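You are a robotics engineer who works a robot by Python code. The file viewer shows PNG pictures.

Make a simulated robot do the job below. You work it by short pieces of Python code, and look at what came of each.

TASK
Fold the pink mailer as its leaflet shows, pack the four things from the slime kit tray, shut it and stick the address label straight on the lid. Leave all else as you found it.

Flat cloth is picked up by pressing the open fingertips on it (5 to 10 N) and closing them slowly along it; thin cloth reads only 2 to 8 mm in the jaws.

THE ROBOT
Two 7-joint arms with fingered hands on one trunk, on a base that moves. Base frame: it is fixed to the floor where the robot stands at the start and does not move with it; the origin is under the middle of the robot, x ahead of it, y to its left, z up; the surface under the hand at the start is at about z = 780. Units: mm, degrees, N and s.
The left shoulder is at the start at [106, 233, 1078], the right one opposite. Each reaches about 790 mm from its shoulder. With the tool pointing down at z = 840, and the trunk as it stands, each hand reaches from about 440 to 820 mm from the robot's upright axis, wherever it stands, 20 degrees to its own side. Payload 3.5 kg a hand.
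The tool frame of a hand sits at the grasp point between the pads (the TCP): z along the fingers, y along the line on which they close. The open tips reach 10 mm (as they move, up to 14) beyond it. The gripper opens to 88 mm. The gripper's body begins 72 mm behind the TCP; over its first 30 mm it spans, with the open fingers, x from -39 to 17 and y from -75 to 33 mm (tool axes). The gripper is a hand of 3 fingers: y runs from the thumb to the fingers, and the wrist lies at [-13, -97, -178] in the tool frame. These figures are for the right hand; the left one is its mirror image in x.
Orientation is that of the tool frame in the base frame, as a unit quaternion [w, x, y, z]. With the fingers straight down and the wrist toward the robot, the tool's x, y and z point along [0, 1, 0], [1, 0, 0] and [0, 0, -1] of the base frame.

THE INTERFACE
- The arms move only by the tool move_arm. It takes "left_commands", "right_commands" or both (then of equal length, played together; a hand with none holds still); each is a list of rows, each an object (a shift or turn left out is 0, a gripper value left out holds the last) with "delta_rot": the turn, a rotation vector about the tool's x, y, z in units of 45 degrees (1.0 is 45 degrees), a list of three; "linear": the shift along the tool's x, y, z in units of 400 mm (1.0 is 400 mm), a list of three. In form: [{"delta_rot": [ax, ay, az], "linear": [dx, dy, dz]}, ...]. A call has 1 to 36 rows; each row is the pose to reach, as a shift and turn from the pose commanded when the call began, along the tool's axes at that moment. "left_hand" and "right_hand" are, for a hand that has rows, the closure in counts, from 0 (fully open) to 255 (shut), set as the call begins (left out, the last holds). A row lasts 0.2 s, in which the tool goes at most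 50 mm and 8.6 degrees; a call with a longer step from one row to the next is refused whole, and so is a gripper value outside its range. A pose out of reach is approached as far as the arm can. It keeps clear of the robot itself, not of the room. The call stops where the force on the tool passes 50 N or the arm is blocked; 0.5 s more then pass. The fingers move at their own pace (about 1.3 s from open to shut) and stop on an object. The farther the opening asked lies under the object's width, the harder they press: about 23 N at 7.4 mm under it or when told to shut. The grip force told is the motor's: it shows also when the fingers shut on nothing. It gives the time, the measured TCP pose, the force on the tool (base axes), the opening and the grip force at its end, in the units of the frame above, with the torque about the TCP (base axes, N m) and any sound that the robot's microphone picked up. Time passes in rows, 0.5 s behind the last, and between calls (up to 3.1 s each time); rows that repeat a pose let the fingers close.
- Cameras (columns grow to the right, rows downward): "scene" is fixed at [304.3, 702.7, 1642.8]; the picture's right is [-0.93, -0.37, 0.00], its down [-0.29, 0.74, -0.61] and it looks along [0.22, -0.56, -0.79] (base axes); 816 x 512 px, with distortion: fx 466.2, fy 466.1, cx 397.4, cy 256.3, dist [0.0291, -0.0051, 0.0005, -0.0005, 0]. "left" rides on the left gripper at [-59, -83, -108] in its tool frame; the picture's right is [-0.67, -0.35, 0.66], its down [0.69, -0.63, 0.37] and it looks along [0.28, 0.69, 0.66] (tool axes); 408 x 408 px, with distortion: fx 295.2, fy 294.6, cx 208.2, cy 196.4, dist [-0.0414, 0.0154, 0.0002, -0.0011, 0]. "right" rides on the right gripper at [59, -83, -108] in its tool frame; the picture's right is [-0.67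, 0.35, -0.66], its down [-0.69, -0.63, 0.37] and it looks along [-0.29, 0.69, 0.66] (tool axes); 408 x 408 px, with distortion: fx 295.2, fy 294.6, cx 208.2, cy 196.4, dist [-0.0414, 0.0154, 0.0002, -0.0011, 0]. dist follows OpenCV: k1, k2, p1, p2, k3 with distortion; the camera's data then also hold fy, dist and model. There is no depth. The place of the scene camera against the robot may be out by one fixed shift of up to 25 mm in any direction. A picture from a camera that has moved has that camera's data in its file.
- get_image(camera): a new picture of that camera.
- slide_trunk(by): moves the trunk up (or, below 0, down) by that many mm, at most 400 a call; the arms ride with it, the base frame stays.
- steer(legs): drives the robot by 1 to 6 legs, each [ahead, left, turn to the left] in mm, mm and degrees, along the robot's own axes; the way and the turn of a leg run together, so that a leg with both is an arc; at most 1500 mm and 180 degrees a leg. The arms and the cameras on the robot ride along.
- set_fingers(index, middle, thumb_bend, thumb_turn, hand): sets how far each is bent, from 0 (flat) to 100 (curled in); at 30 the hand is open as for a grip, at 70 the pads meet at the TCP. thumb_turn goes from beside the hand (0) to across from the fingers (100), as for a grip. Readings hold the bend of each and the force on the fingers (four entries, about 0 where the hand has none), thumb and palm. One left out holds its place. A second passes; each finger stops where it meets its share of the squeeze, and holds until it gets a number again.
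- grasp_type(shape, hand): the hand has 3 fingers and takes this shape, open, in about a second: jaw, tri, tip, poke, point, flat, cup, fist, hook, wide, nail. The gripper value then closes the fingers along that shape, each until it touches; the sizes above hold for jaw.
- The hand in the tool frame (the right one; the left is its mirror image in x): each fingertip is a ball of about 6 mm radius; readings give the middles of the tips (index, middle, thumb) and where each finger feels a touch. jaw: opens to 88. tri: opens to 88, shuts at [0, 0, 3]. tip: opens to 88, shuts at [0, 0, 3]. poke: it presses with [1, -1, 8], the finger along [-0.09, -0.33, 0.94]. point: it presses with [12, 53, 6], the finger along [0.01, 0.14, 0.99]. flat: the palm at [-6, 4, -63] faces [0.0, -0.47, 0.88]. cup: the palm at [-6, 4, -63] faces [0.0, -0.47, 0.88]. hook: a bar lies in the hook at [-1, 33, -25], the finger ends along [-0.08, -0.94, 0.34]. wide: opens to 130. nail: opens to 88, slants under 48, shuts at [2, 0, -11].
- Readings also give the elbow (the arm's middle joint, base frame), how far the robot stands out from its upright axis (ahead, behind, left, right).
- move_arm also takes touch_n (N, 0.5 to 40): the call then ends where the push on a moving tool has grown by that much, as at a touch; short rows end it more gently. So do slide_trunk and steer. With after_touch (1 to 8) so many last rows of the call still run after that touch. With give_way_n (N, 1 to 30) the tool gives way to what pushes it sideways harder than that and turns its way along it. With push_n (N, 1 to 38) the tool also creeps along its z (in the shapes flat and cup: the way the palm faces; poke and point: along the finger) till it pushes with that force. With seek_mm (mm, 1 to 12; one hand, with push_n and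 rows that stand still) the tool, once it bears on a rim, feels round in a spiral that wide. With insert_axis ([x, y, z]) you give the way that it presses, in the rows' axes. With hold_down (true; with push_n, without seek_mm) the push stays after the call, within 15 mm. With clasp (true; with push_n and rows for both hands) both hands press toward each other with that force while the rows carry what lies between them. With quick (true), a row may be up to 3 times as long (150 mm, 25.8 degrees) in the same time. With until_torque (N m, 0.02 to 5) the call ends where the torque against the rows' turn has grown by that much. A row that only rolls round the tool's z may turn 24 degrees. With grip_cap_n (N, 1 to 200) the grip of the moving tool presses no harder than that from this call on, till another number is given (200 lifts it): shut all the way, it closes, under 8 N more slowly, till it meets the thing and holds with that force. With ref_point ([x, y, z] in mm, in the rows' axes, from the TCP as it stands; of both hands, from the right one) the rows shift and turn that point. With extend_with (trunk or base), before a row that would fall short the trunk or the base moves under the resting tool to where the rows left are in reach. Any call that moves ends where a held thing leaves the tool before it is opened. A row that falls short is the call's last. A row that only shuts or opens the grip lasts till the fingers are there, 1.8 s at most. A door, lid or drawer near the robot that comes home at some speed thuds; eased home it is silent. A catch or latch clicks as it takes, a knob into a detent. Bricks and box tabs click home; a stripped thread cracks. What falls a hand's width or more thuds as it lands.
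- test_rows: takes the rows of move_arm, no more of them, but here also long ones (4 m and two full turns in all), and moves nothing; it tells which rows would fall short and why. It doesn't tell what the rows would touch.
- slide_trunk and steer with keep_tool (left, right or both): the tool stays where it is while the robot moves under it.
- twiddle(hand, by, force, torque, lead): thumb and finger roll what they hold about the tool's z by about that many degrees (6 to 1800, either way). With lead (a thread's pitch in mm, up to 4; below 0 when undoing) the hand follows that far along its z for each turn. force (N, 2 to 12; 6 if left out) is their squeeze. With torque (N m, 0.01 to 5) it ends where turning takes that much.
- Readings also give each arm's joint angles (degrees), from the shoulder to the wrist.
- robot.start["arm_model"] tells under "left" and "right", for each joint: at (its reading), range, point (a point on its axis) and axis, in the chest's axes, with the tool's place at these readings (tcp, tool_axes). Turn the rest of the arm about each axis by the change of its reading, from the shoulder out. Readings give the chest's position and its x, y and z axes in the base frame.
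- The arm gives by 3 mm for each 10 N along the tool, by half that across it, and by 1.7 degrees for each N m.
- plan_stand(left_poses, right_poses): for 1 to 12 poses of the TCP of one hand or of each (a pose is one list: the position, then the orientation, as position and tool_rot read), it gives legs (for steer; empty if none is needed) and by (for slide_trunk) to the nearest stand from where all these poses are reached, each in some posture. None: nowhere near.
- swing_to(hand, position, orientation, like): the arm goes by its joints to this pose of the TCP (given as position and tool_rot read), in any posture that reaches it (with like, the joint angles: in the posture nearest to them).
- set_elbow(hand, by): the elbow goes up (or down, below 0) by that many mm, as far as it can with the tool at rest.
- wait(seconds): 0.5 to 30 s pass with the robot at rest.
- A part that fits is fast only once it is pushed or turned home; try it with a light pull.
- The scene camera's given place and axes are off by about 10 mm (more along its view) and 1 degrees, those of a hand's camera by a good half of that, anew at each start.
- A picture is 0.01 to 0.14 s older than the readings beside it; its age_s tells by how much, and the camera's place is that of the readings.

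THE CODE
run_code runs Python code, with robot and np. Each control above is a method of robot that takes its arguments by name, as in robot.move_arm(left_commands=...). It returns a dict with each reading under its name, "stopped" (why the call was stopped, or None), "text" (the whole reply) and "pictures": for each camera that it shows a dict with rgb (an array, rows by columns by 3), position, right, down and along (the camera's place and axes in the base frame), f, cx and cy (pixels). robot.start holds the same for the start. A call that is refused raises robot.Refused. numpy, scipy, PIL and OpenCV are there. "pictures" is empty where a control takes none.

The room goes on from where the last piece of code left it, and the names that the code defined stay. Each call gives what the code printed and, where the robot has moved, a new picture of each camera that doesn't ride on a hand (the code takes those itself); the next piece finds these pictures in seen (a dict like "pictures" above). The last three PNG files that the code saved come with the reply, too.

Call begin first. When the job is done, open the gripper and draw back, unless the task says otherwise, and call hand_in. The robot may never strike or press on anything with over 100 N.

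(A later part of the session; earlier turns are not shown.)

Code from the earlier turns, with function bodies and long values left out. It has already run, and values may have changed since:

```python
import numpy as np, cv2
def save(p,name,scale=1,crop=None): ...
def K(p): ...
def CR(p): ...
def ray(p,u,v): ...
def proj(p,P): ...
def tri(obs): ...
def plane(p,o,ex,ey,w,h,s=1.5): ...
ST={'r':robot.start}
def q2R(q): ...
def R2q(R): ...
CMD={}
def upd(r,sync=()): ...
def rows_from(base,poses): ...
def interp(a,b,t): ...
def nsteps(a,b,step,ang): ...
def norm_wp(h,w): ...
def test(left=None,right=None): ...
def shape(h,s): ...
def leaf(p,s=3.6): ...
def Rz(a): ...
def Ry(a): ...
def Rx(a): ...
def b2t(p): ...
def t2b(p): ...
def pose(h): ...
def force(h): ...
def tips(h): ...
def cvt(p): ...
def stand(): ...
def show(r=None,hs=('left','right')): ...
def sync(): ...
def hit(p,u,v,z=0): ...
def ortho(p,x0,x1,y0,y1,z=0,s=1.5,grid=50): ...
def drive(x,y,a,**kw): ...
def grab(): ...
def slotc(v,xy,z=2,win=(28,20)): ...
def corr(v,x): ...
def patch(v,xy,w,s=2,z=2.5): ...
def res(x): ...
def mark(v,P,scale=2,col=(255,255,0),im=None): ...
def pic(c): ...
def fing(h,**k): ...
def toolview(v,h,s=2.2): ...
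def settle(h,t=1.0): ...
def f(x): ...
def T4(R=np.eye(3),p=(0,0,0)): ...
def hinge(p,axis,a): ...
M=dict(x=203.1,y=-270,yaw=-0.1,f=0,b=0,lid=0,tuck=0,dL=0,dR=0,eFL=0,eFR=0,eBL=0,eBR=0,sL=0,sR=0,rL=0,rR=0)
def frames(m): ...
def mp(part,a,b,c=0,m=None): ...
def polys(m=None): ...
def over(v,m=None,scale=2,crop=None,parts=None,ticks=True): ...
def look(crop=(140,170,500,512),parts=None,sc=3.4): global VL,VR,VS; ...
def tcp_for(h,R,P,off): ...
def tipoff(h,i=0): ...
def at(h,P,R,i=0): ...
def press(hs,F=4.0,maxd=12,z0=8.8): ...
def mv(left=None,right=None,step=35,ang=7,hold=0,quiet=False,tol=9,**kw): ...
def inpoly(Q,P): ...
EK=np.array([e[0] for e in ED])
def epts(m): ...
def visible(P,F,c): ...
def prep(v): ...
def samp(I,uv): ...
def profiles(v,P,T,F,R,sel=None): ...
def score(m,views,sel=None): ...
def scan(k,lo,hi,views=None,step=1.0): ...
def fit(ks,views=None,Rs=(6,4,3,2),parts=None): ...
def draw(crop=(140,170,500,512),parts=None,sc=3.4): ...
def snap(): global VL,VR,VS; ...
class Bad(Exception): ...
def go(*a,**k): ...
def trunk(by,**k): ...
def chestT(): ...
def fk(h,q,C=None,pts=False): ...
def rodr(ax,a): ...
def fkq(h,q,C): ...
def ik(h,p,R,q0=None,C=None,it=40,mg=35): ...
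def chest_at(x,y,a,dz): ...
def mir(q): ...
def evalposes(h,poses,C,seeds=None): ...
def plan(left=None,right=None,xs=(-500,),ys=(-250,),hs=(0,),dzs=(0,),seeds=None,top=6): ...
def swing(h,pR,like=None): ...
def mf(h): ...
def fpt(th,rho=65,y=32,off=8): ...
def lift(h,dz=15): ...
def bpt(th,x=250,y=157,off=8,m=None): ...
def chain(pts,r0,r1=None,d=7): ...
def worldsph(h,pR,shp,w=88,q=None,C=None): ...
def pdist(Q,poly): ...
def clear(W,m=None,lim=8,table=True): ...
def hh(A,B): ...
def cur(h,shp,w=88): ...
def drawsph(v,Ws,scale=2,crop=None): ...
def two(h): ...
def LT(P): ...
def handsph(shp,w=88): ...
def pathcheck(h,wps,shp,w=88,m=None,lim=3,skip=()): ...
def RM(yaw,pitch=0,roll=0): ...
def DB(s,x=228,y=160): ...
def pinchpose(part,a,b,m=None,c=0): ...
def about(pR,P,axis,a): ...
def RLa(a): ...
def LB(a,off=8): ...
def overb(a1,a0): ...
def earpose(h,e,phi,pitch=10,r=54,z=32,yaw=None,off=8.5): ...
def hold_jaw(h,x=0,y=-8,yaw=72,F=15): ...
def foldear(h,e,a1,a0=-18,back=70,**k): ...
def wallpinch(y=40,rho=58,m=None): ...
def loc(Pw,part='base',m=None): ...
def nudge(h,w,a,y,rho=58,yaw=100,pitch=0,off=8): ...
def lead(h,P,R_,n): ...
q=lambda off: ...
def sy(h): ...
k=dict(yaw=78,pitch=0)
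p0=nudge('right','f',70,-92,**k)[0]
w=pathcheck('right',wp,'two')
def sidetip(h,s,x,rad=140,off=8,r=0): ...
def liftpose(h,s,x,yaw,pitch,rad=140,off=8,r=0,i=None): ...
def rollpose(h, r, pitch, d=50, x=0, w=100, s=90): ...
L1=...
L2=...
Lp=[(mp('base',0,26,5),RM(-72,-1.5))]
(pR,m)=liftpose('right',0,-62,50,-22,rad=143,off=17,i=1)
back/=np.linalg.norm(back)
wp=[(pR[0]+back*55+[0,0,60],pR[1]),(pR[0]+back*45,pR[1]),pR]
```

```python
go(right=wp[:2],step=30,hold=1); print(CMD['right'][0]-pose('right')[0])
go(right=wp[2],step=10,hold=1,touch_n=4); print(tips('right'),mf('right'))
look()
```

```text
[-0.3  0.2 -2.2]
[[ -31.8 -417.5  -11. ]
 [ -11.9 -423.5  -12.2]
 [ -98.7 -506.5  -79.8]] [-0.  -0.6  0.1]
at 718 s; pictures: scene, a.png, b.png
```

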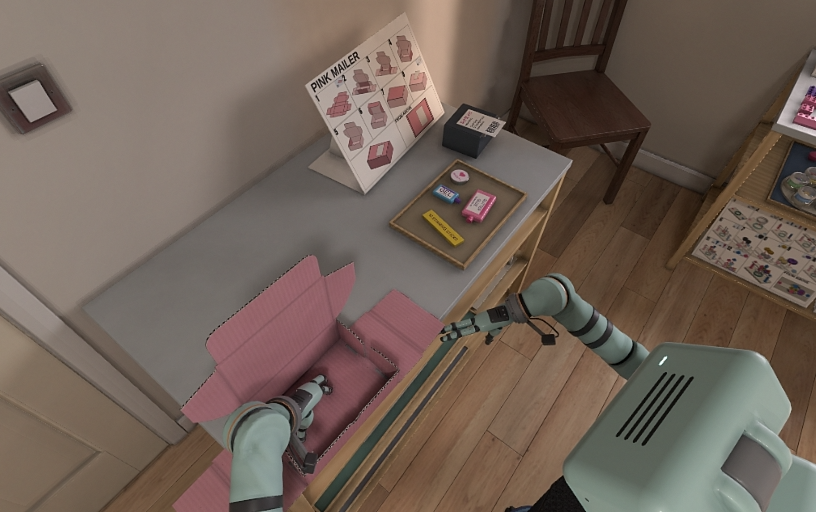

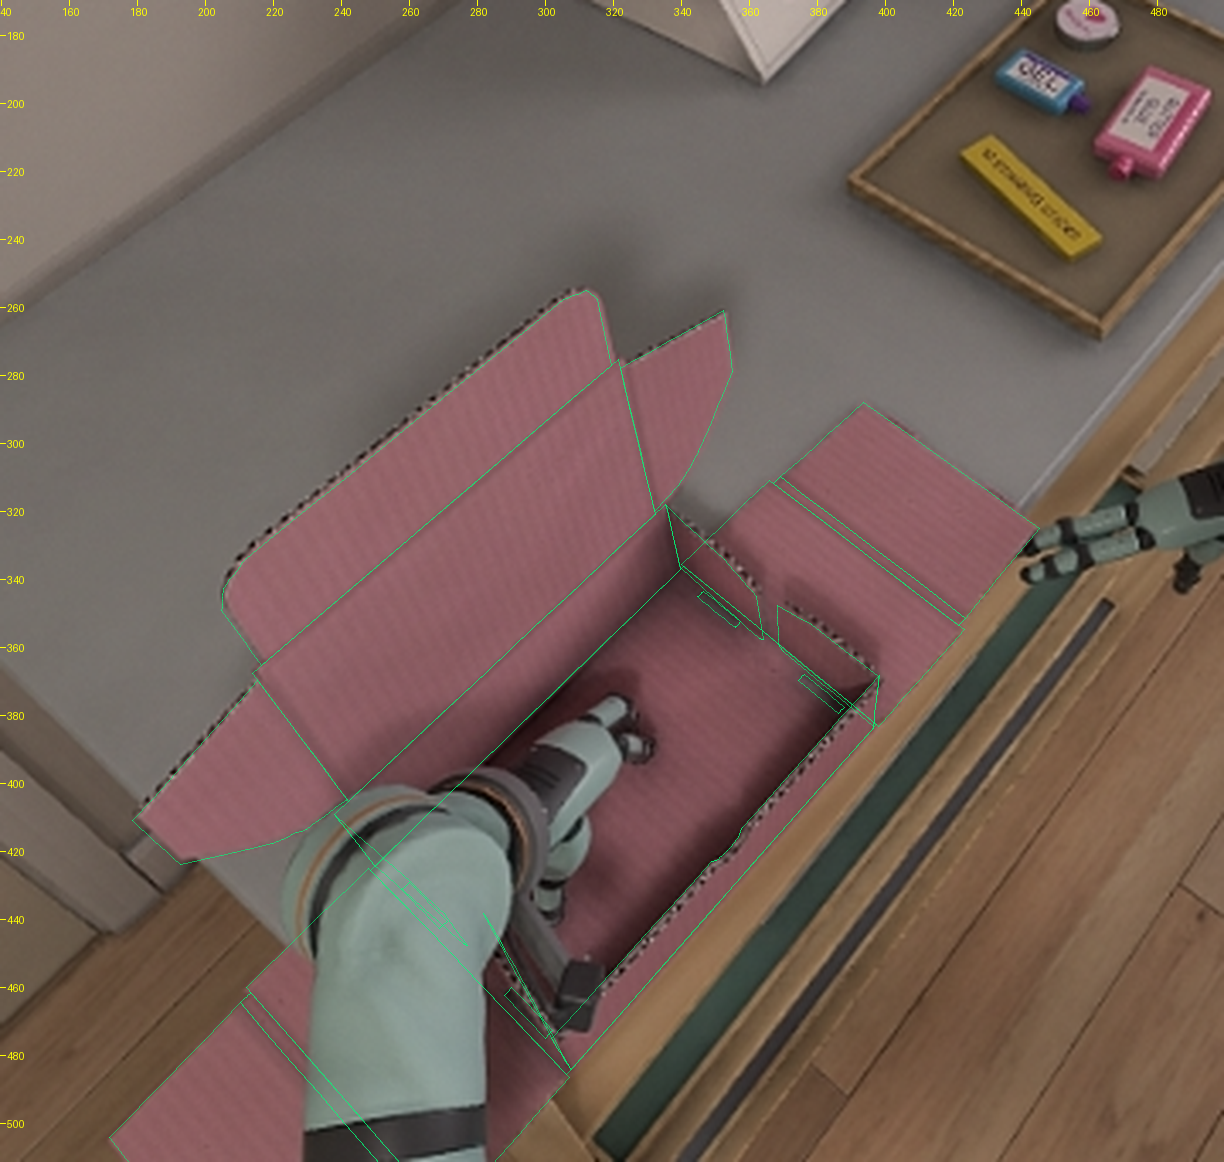

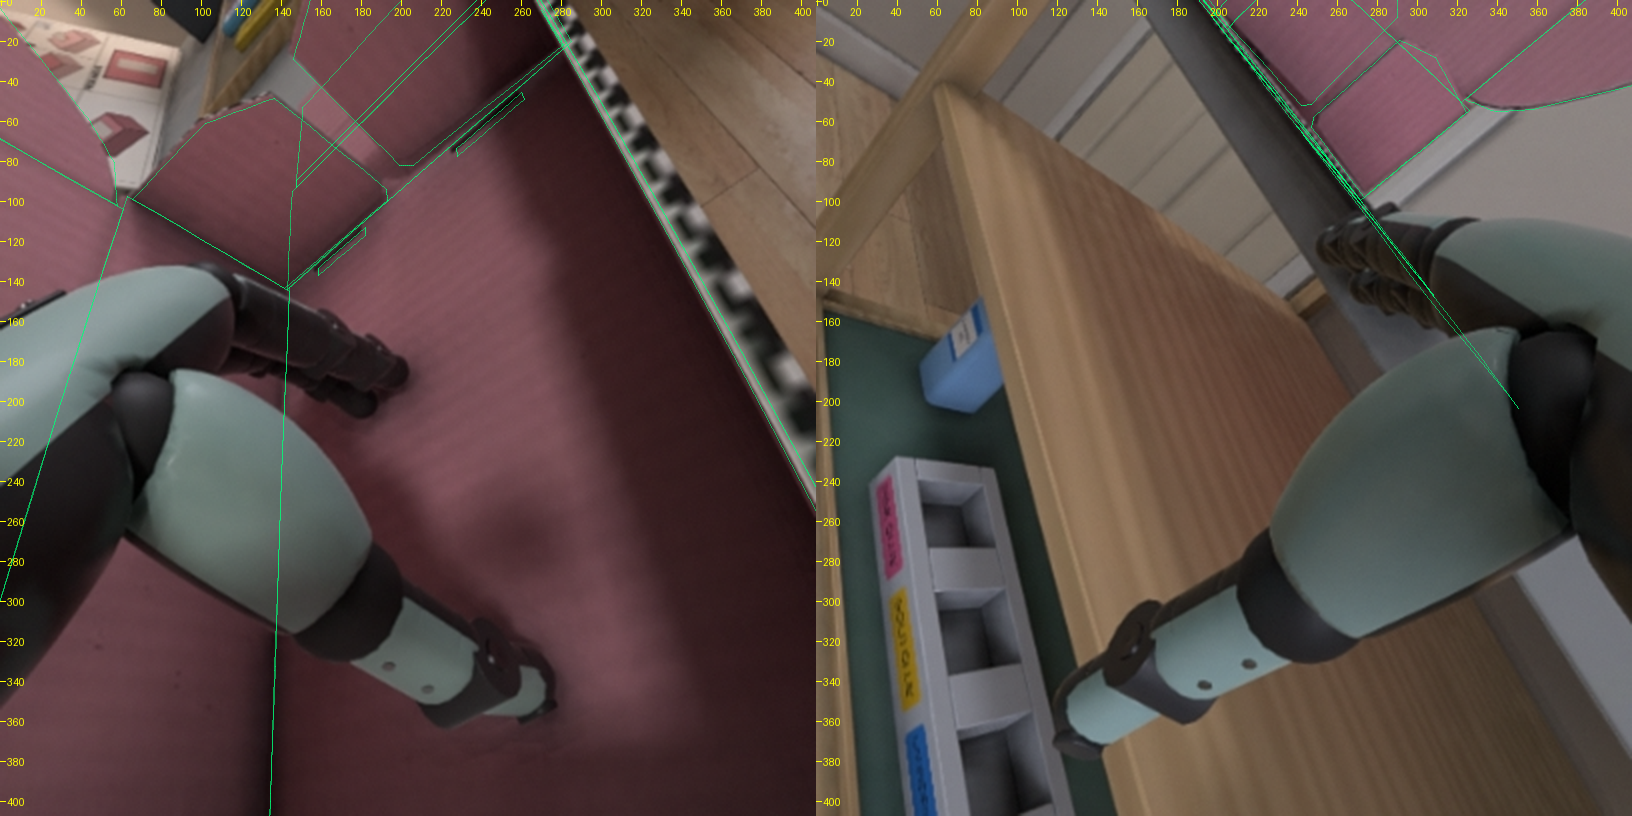

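```python
seq=[(0,-62,50),(8,-62,50),(16,-52,50),(26,-42,52),(36,-35,58),(46,-25,68),(55,-12,80),(62,0,90)]
LL=[liftpose('right',s,x,yaw,-22,rad=143,off=8,i=1 if s<10 else None) for s,x,yaw in seq]
for pR,m in LL: print(m['sR'],pR[0],clear(worldsph('right',pR,'two'),m,6))
go(right=[p for p,m in LL[:4]],step=10,hold=1); print(mf('right'),ST['r']['right_finger forces'])
snap(); M['sR']=26; scan('sR',0,50); fit('sR rR'); draw()
```

```text
0 [ -70.7 -473.2  -54.3] [('idx', 'rR', 5), ('mid', 'rR', -4), ('mid', 'table', 6)]
8 [ -70.6 -473.   -34.3] [('idx', 'rR', 4), ('mid', 'rR', -2)]
16 [ -40.7 -476.4  -15.8] [('idx', 'rR', 0), ('mid', 'rR', 2)]
26 [ -28.4 -470.5    8. ] [('idx', 'rR', 2), ('mid', 'rR', 3)]
36 [ -14.7 -462.6   30.1] [('idx', 'rR', 2), ('mid', 'rR', 3)]
46 [ -13.7 -452.4   51. ] [('idx', 'rR', 2), ('mid', 'rR', 0)]
55 [  14.5 -443.3   66.3] [('idx', 'rR', 6), ('mid', 'rR', 0)]
62 [  40.  -432.7   76.2] [('mid', 'rR', 0)]
[-0.3 -0.8 -0.7] [0.8, 0.1, 0.0, 0.0, 0.1, 0.0]
scan sR [(18.0, 34.2), (30.0, 27.2)]
fit {'sR': (16.6, 0.2), 'rR': (0.3, 0.5)} n 1120 med 0.31
at 724 s; pictures: scene, a.png, b.png
```

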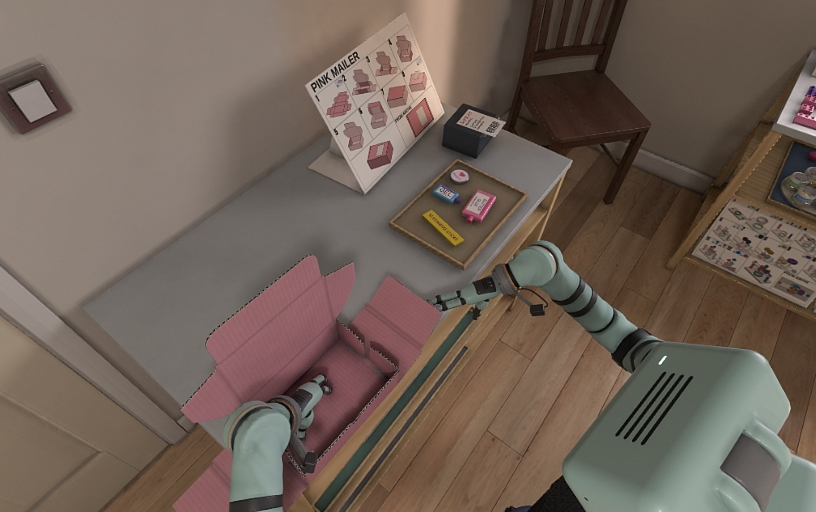

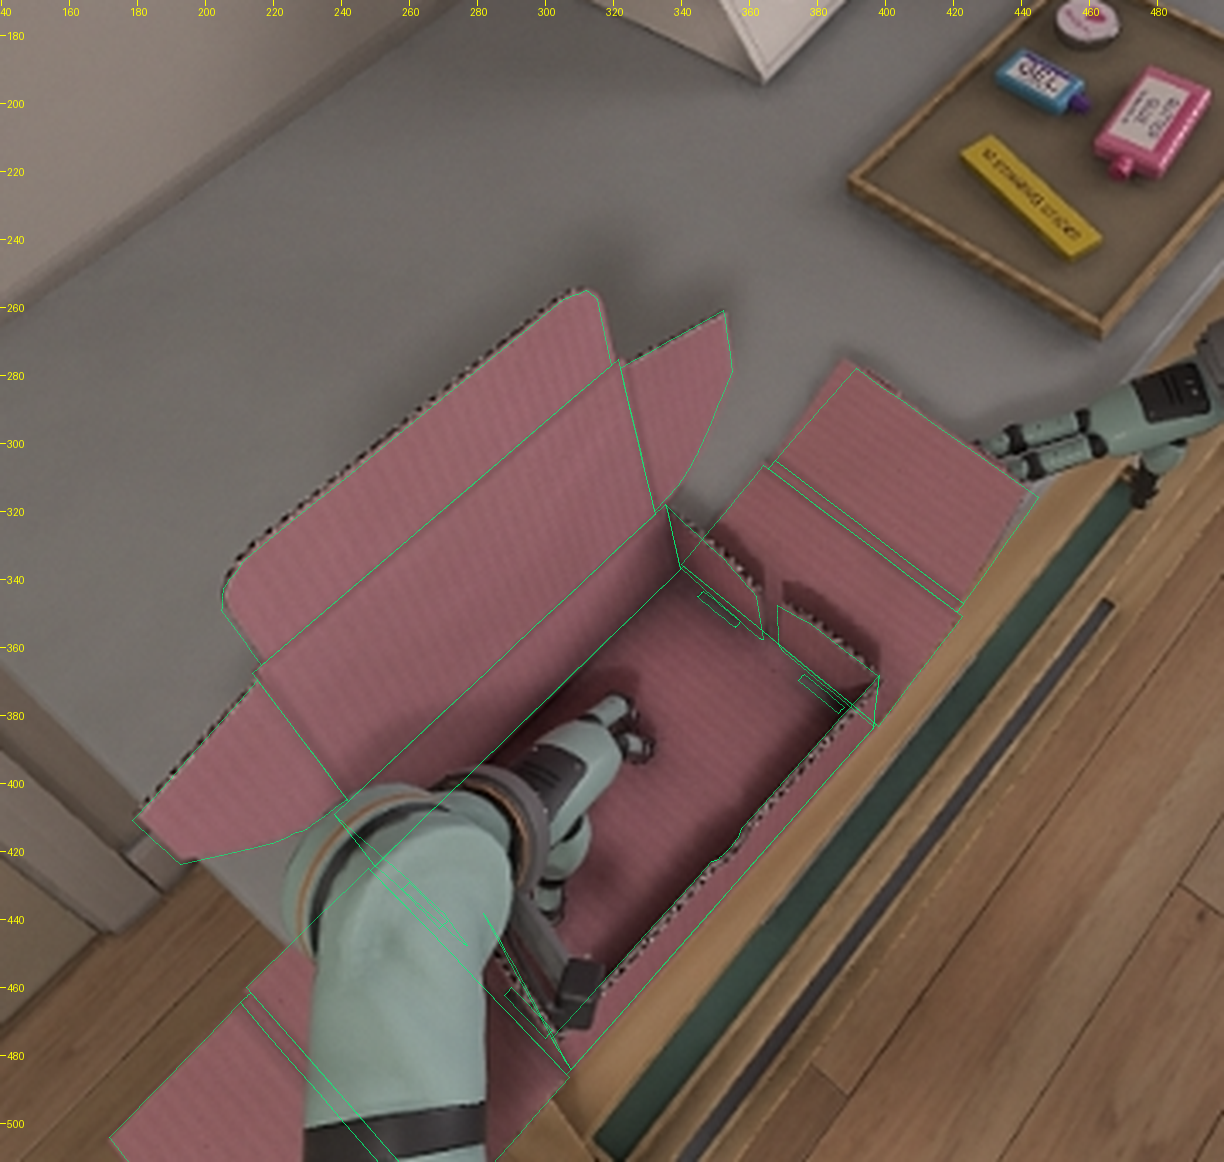

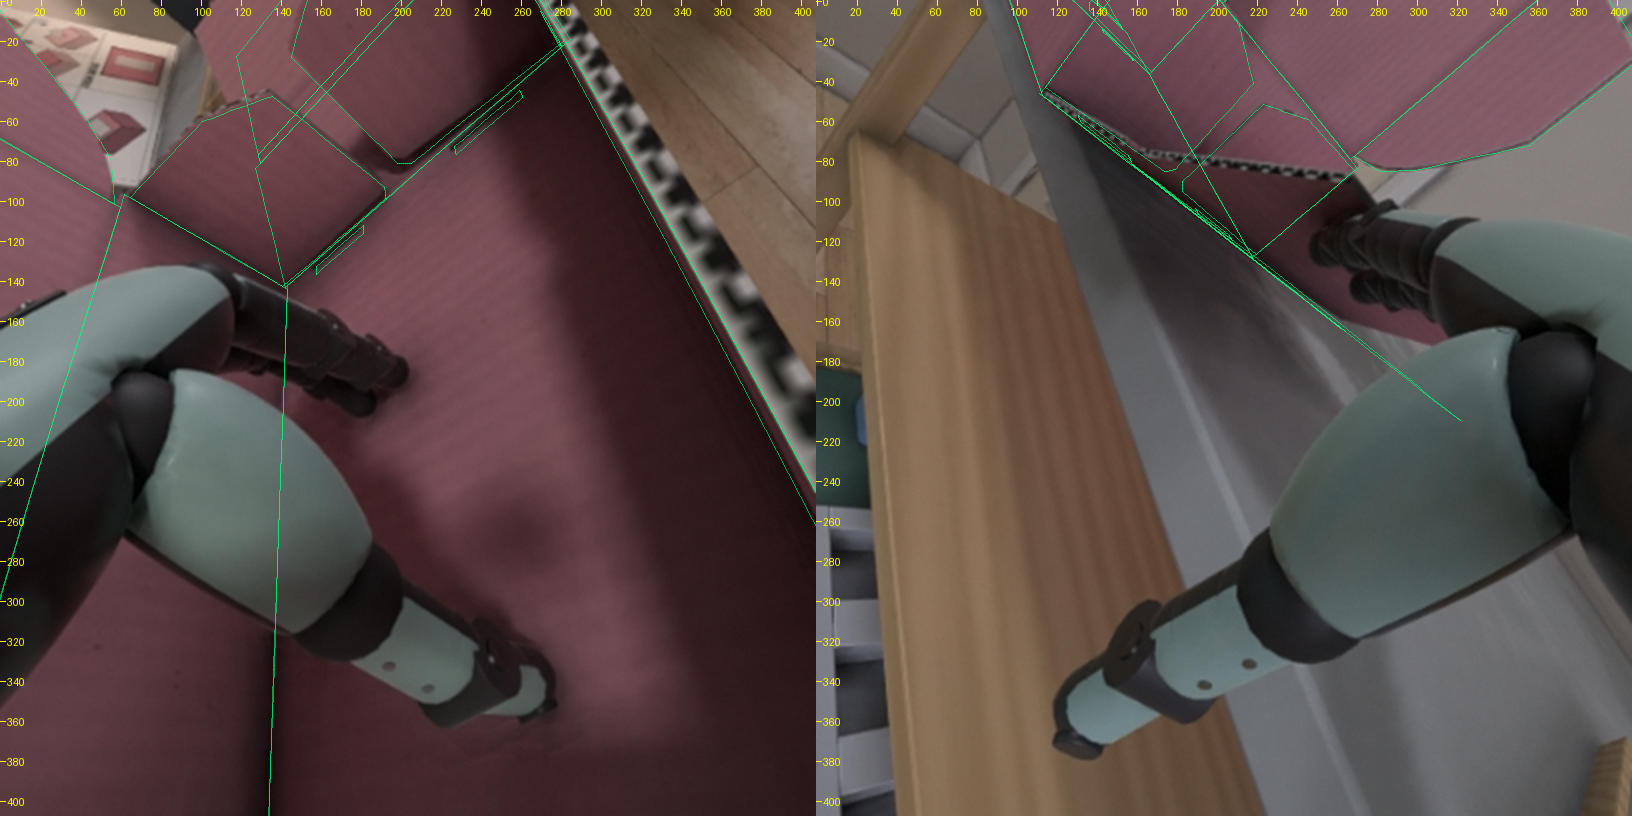

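```python
def scan2(S,ss,rs,views=None):
    views=views or [VS,VL,VR]; sel=np.isin(EK,['s'+S,'t'+S,'r'+S])
    o=sorted([(score({**M,'s'+S:s,'r'+S:r},views,sel),s,r) for s in ss for r in rs],reverse=True)
    print([(round(float(a),1),float(s),float(r)) for a,s,r in o[:5]]); M['s'+S]=float(o[0][1]); M['r'+S]=float(o[0][2])
go(right=[p for p,m in LL[4:]],step=12,hold=2); print(mf('right'),ST['r']['right_finger forces'])
snap(); scan2('R',np.arange(36,70,2),np.arange(0,50,3)); fit('sR rR'); draw()
```

```text
[ 0.2 -0.9 -0. ] [0.0, 0.8, 0.0, 0.0, 0.1, 0.0]
[(45.1, 56.0, 15.0), (44.9, 58.0, 12.0), (44.6, 54.0, 18.0), (44.6, 58.0, 9.0), (44.1, 60.0, 6.0)]
fit {'sR': (54.8, 0.6), 'rR': (15.6, 1.3)} n 980 med 0.27
at 729 s; pictures: scene, a.png, b.png
```

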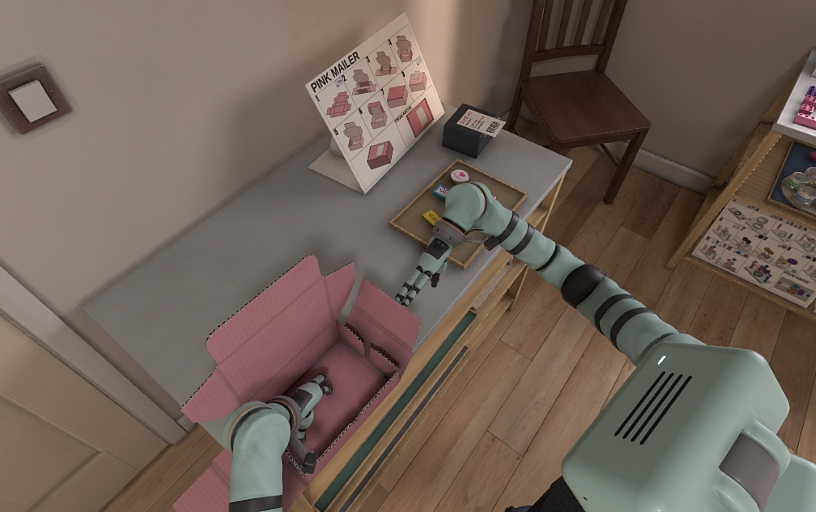

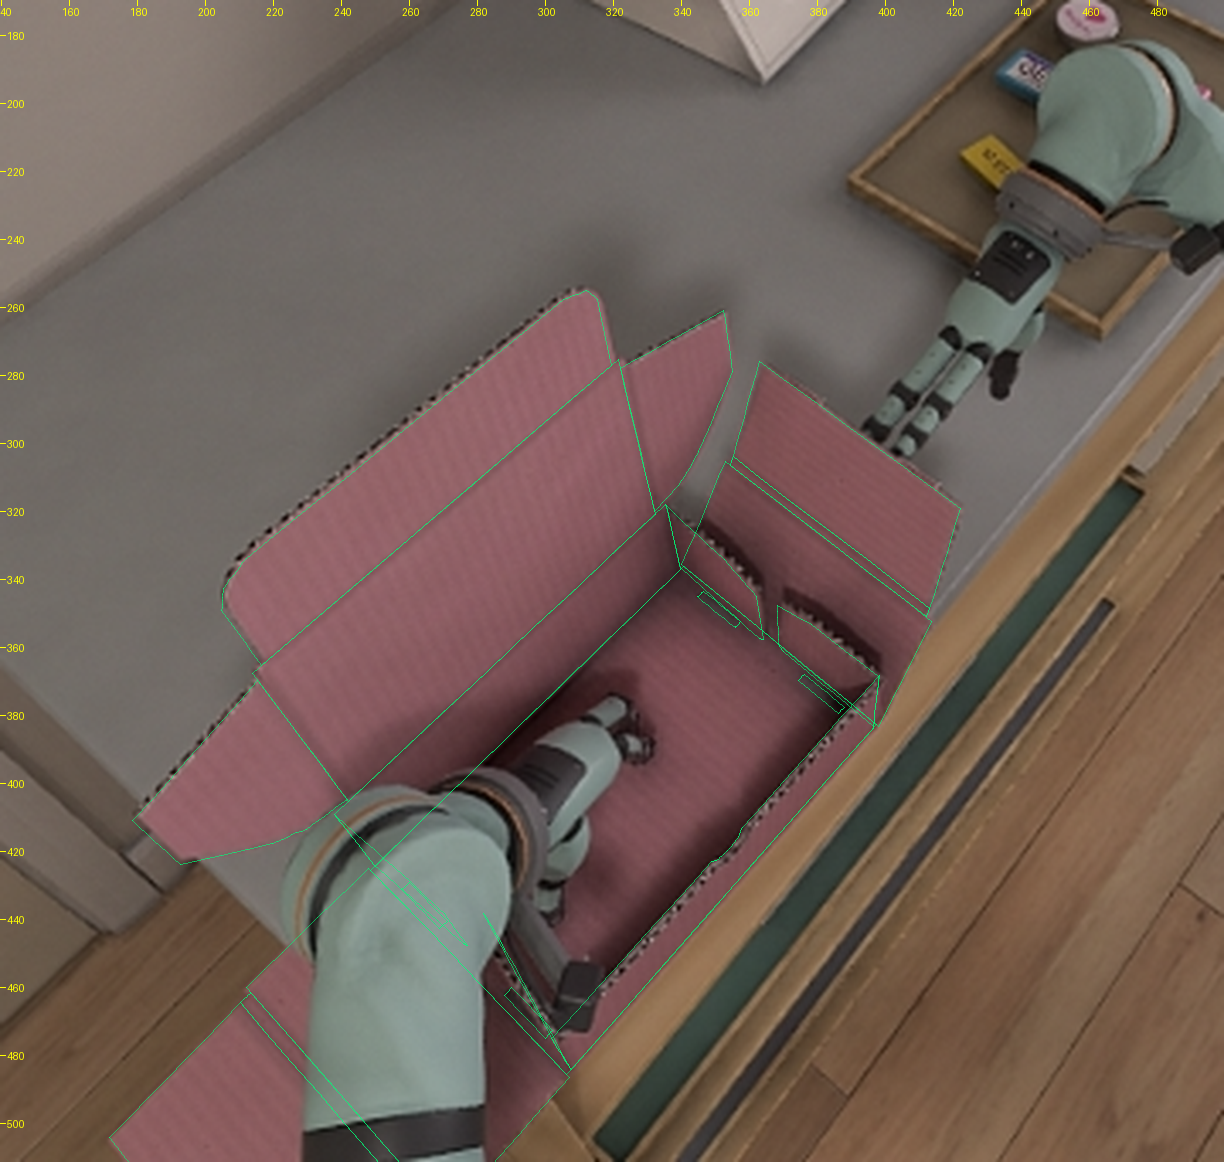

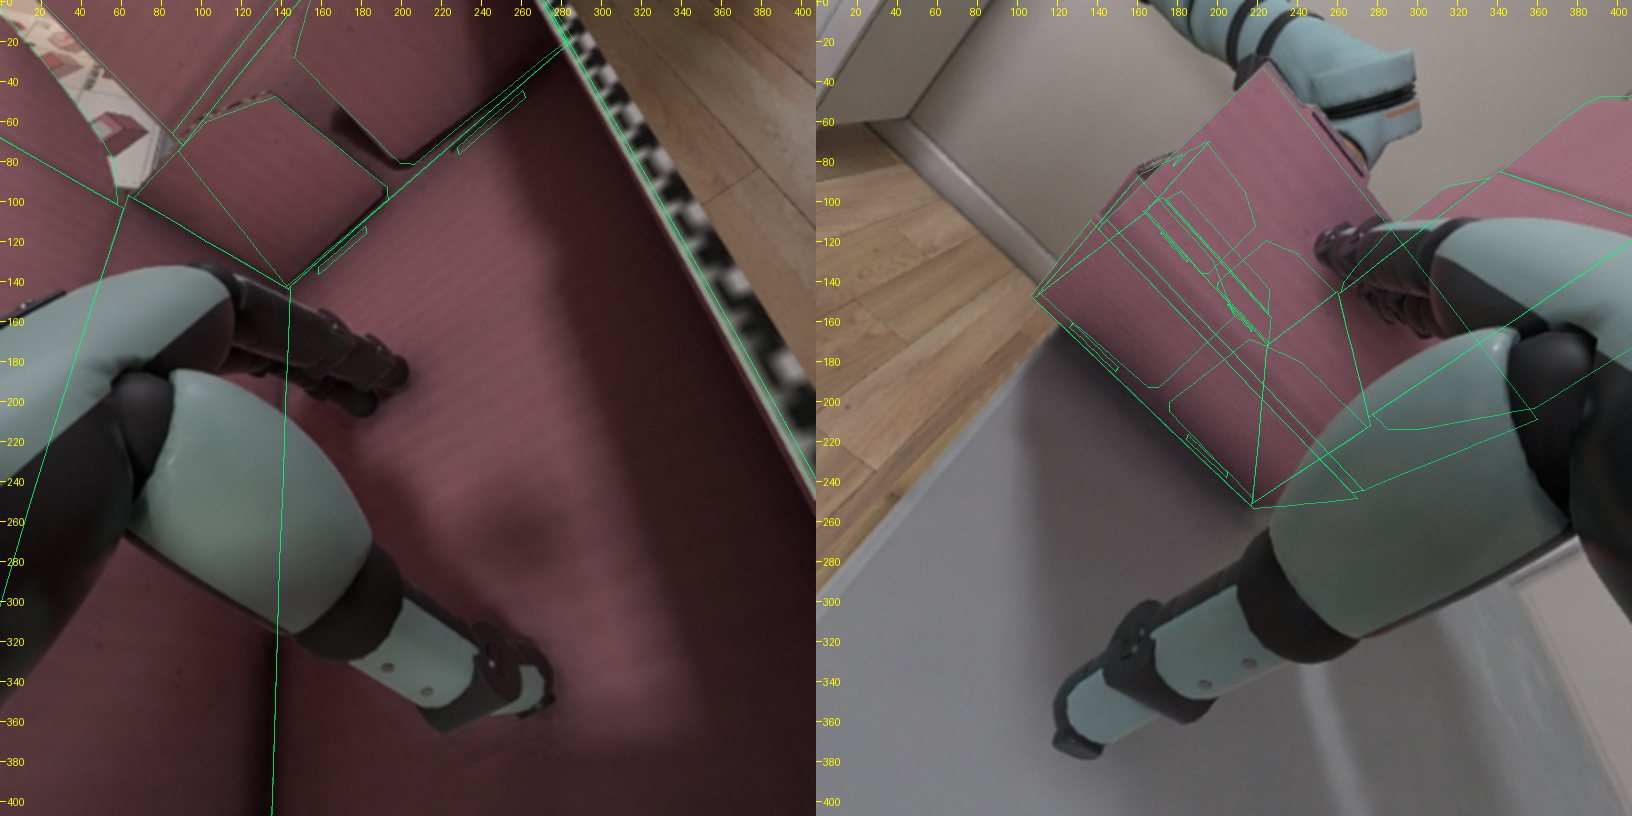

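```python
LL=[liftpose('right',s,0,90,-22,rad=141,off=8,r=r) for s,r in ((60,16),(68,17),(76,18),(83,19),(90,20),(90,28))]
for pR,m in LL: print(m['sR'],pR[0],clear(worldsph('right',pR,'two'),m,6))
go(right=[p for p,m in LL],step=8,hold=2); print(mf('right'),ST['r']['right_finger forces'])
snap(); scan2('R',np.arange(76,98,2),np.arange(9,60,3)); fit('sR rR'); fit('x y yaw f b lid dR sR rR'); draw()
```

```text
60 [  38.5 -420.    86.3] [('mid', 'rR', -3)]
68 [  39.3 -400.8   94.1] [('mid', 'rR', -2)]
76 [  40.1 -380.7   99. ] [('mid', 'rR', -1)]
83 [  40.9 -362.5  100.8] [('mid', 'rR', 0)]
90 [  41.6 -344.3  100.2] [('mid', 'rR', 1)]
90 [  42.  -336.2   97.9] [('mid', 'rR', 2)]
[-0.1 -0.9  0.3] [0.0, 0.9, 0.0, 0.0, 0.0, 0.0]
[(46.7, 96.0, 12.0), (45.9, 90.0, 18.0), (44.8, 92.0, 15.0), (44.7, 94.0, 15.0), (44.4, 94.0, 12.0)]
fit {'sR': (96.3, 0.3), 'rR': (12.4, 0.6)} n 1002 med 0.31
fit {'x': (59.9, 0.1), 'y': (-165.8, 0.2), 'yaw': (-2.3, 0.1), 'f': (87.2, 0.1), 'b': (88.1, 0.3), 'lid': (1.1, 0.4), 'dR': (2.2, 0.6), 'sR': (97.5, 0.3), 'rR': (11.3, 0.6)} n 1006 med 0.25
at 737 s; pictures: scene, a.png, b.png
```

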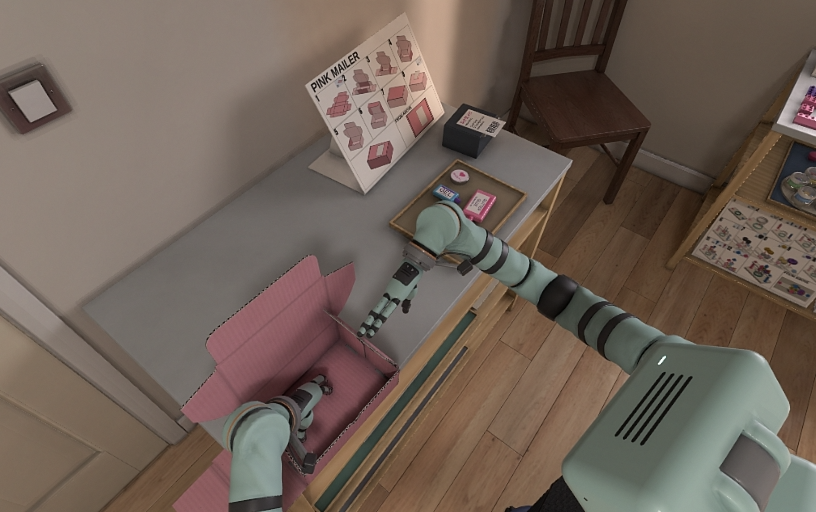

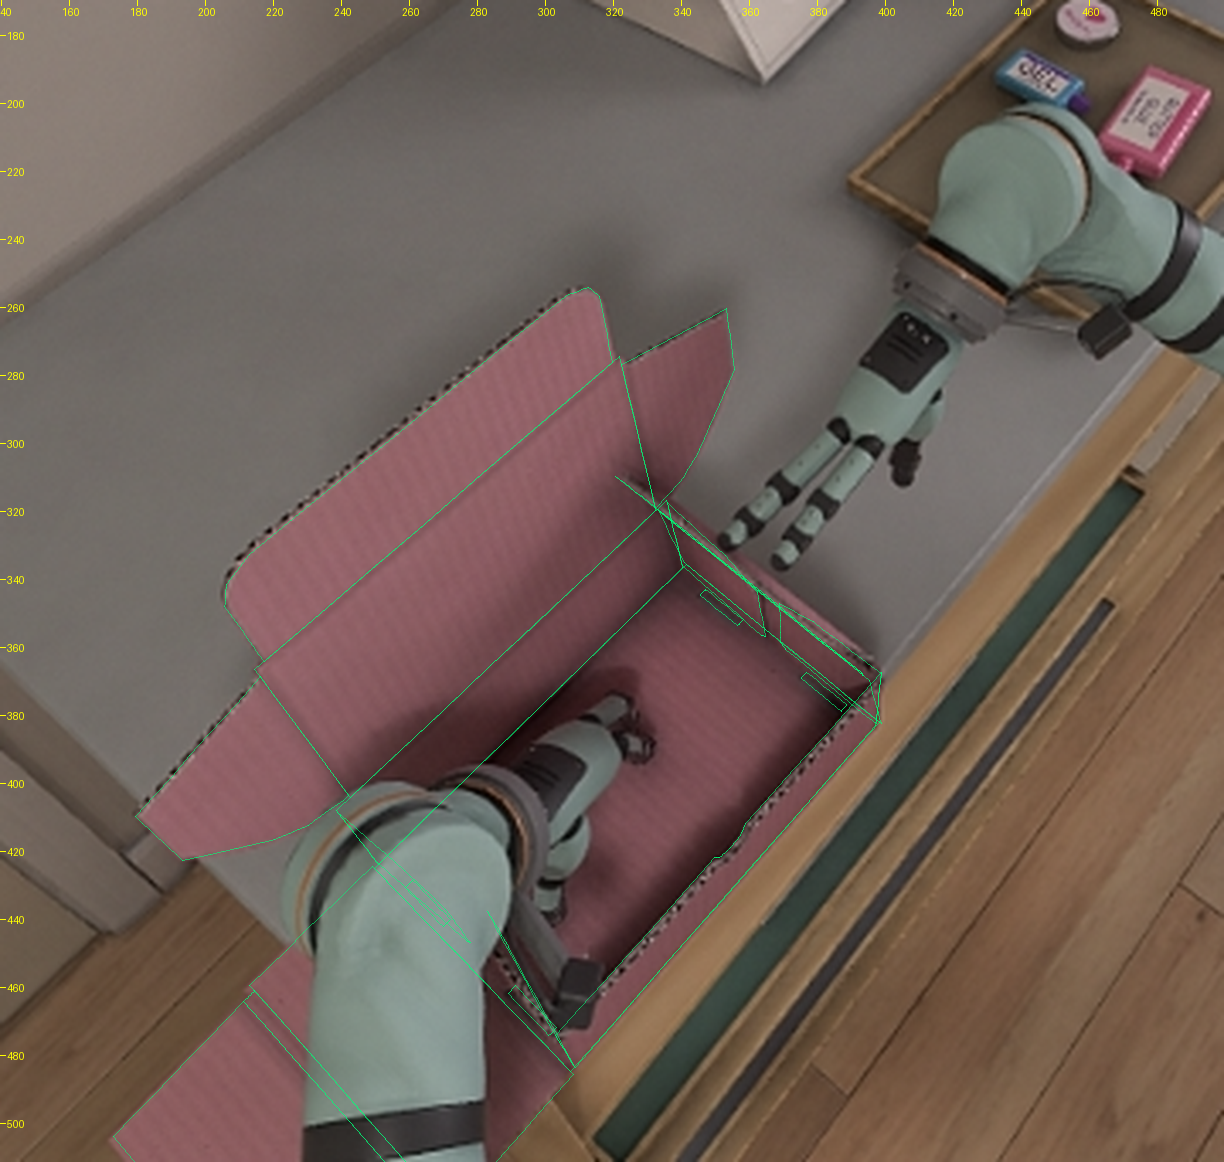

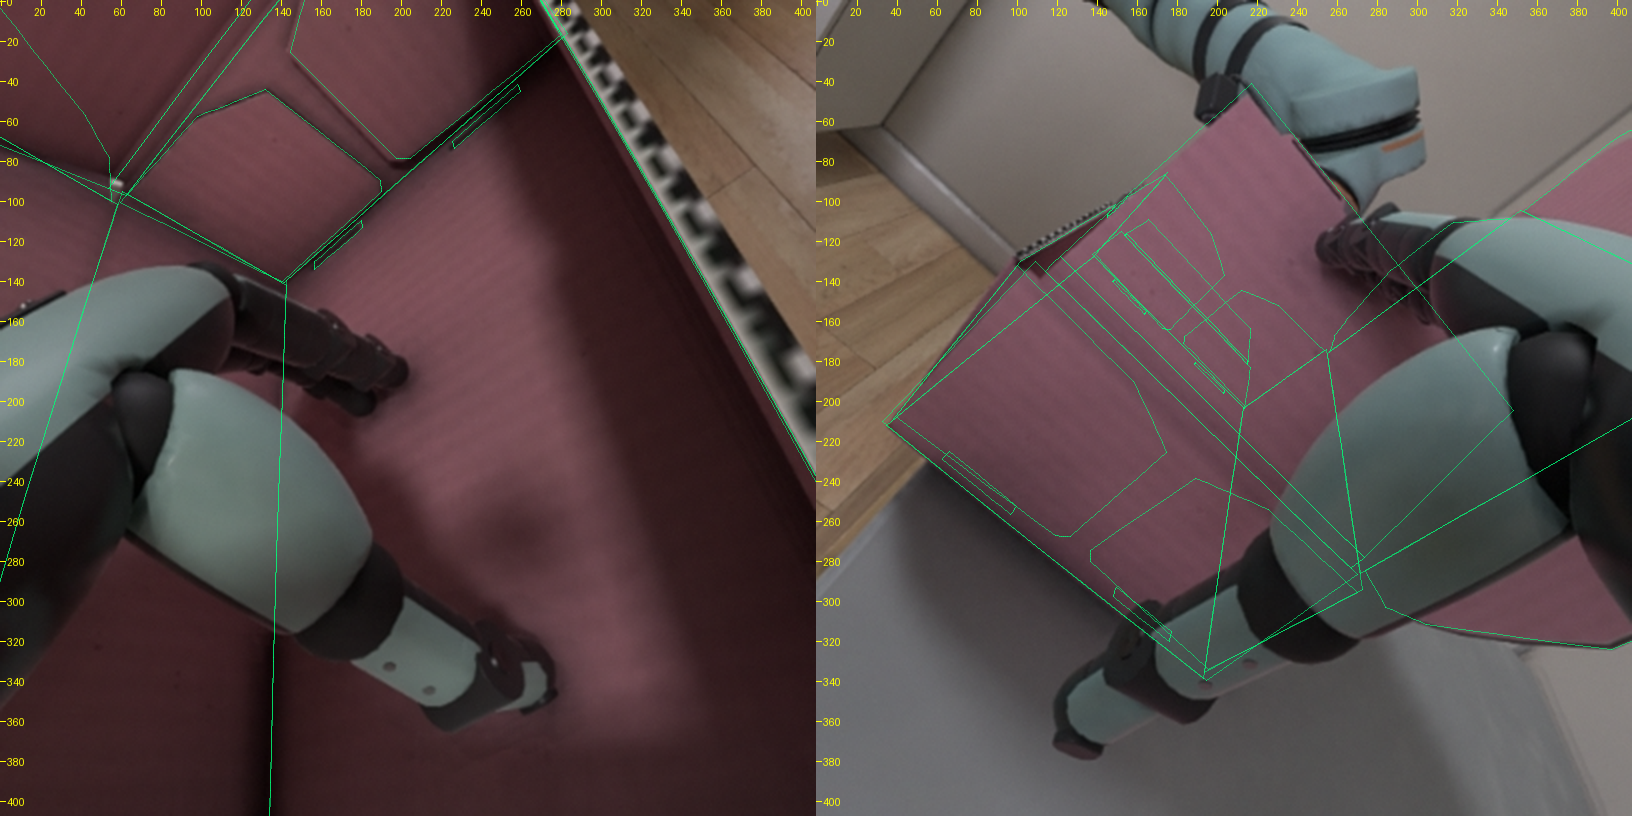

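```python
M.update(x=60.2,y=-164.0,yaw=-2.4,f=87,b=89,lid=0,dR=1,sR=90,rR=28)
fing('right',index=17,middle=15); settle('right',0.5)
go(right=liftpose('right',88,0,90,-30,rad=141,off=8,r=18)[0],step=8,hold=1)
fing('right',index=30,middle=30); settle('right',0.5)
go(right=(CMD['right'][0],None),right_hand=0,hold=3)
print(ST['r']['right_shape'],ST['r']['right_fingertips'])
pR,m=rollpose('right',22,-40,d=54); print(pR[0],clear(worldsph('right',pR,'jaw',88),m,6))
go(right=pR,step=8,hold=2); print(mf('right'),ST['r']['right_finger forces'])
look()
```

```text
right bend [17.0, 8.0, 33.0, 100.0] tips [[7.5, 64.3, -5.2], [6.3, 77.5, -7.6], [-0.4, -47.7, 2.1]] ff [0.1, 1.0, 0.0, 0.0, 0.0, 0.1] None
right fingers [17.0, 11.0, 33.0, 100.0] [[7.5, 64.3, -5.2], [9.8, 74.7, -6.5], [-0.4, -47.7, 2.1]] 97.3
right bend [36.0, 32.0, 34.0, 97.0] tips [[3.9, 42.4, 4.3], [-10.7, 47.7, 2.6], [-0.4, -47.7, 2.1]] ff [0.0, 0.6, 0.1, 0.0, 0.1, 0.1] None
right fingers [31.0, 28.0, 34.0, 97.0] [[5.1, 49.6, 2.2], [-6.0, 53.3, 3.3], [-0.4, -47.7, 2.1]] 82.2
jaw [[4.4, 49.1, 3.1], [-9.1, 49.5, 3.2], [0.1, -49.7, 1.6]]
[  54.2 -308.3  109.1] [('idx', 'rR', 0), ('mid', 'rR', 0)]
[ 0.1 -1.1  0.1] [0.0, 1.0, 0.0, 0.1, 0.0, 0.0]
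at 748 s; pictures: scene, a.png, b.png
```

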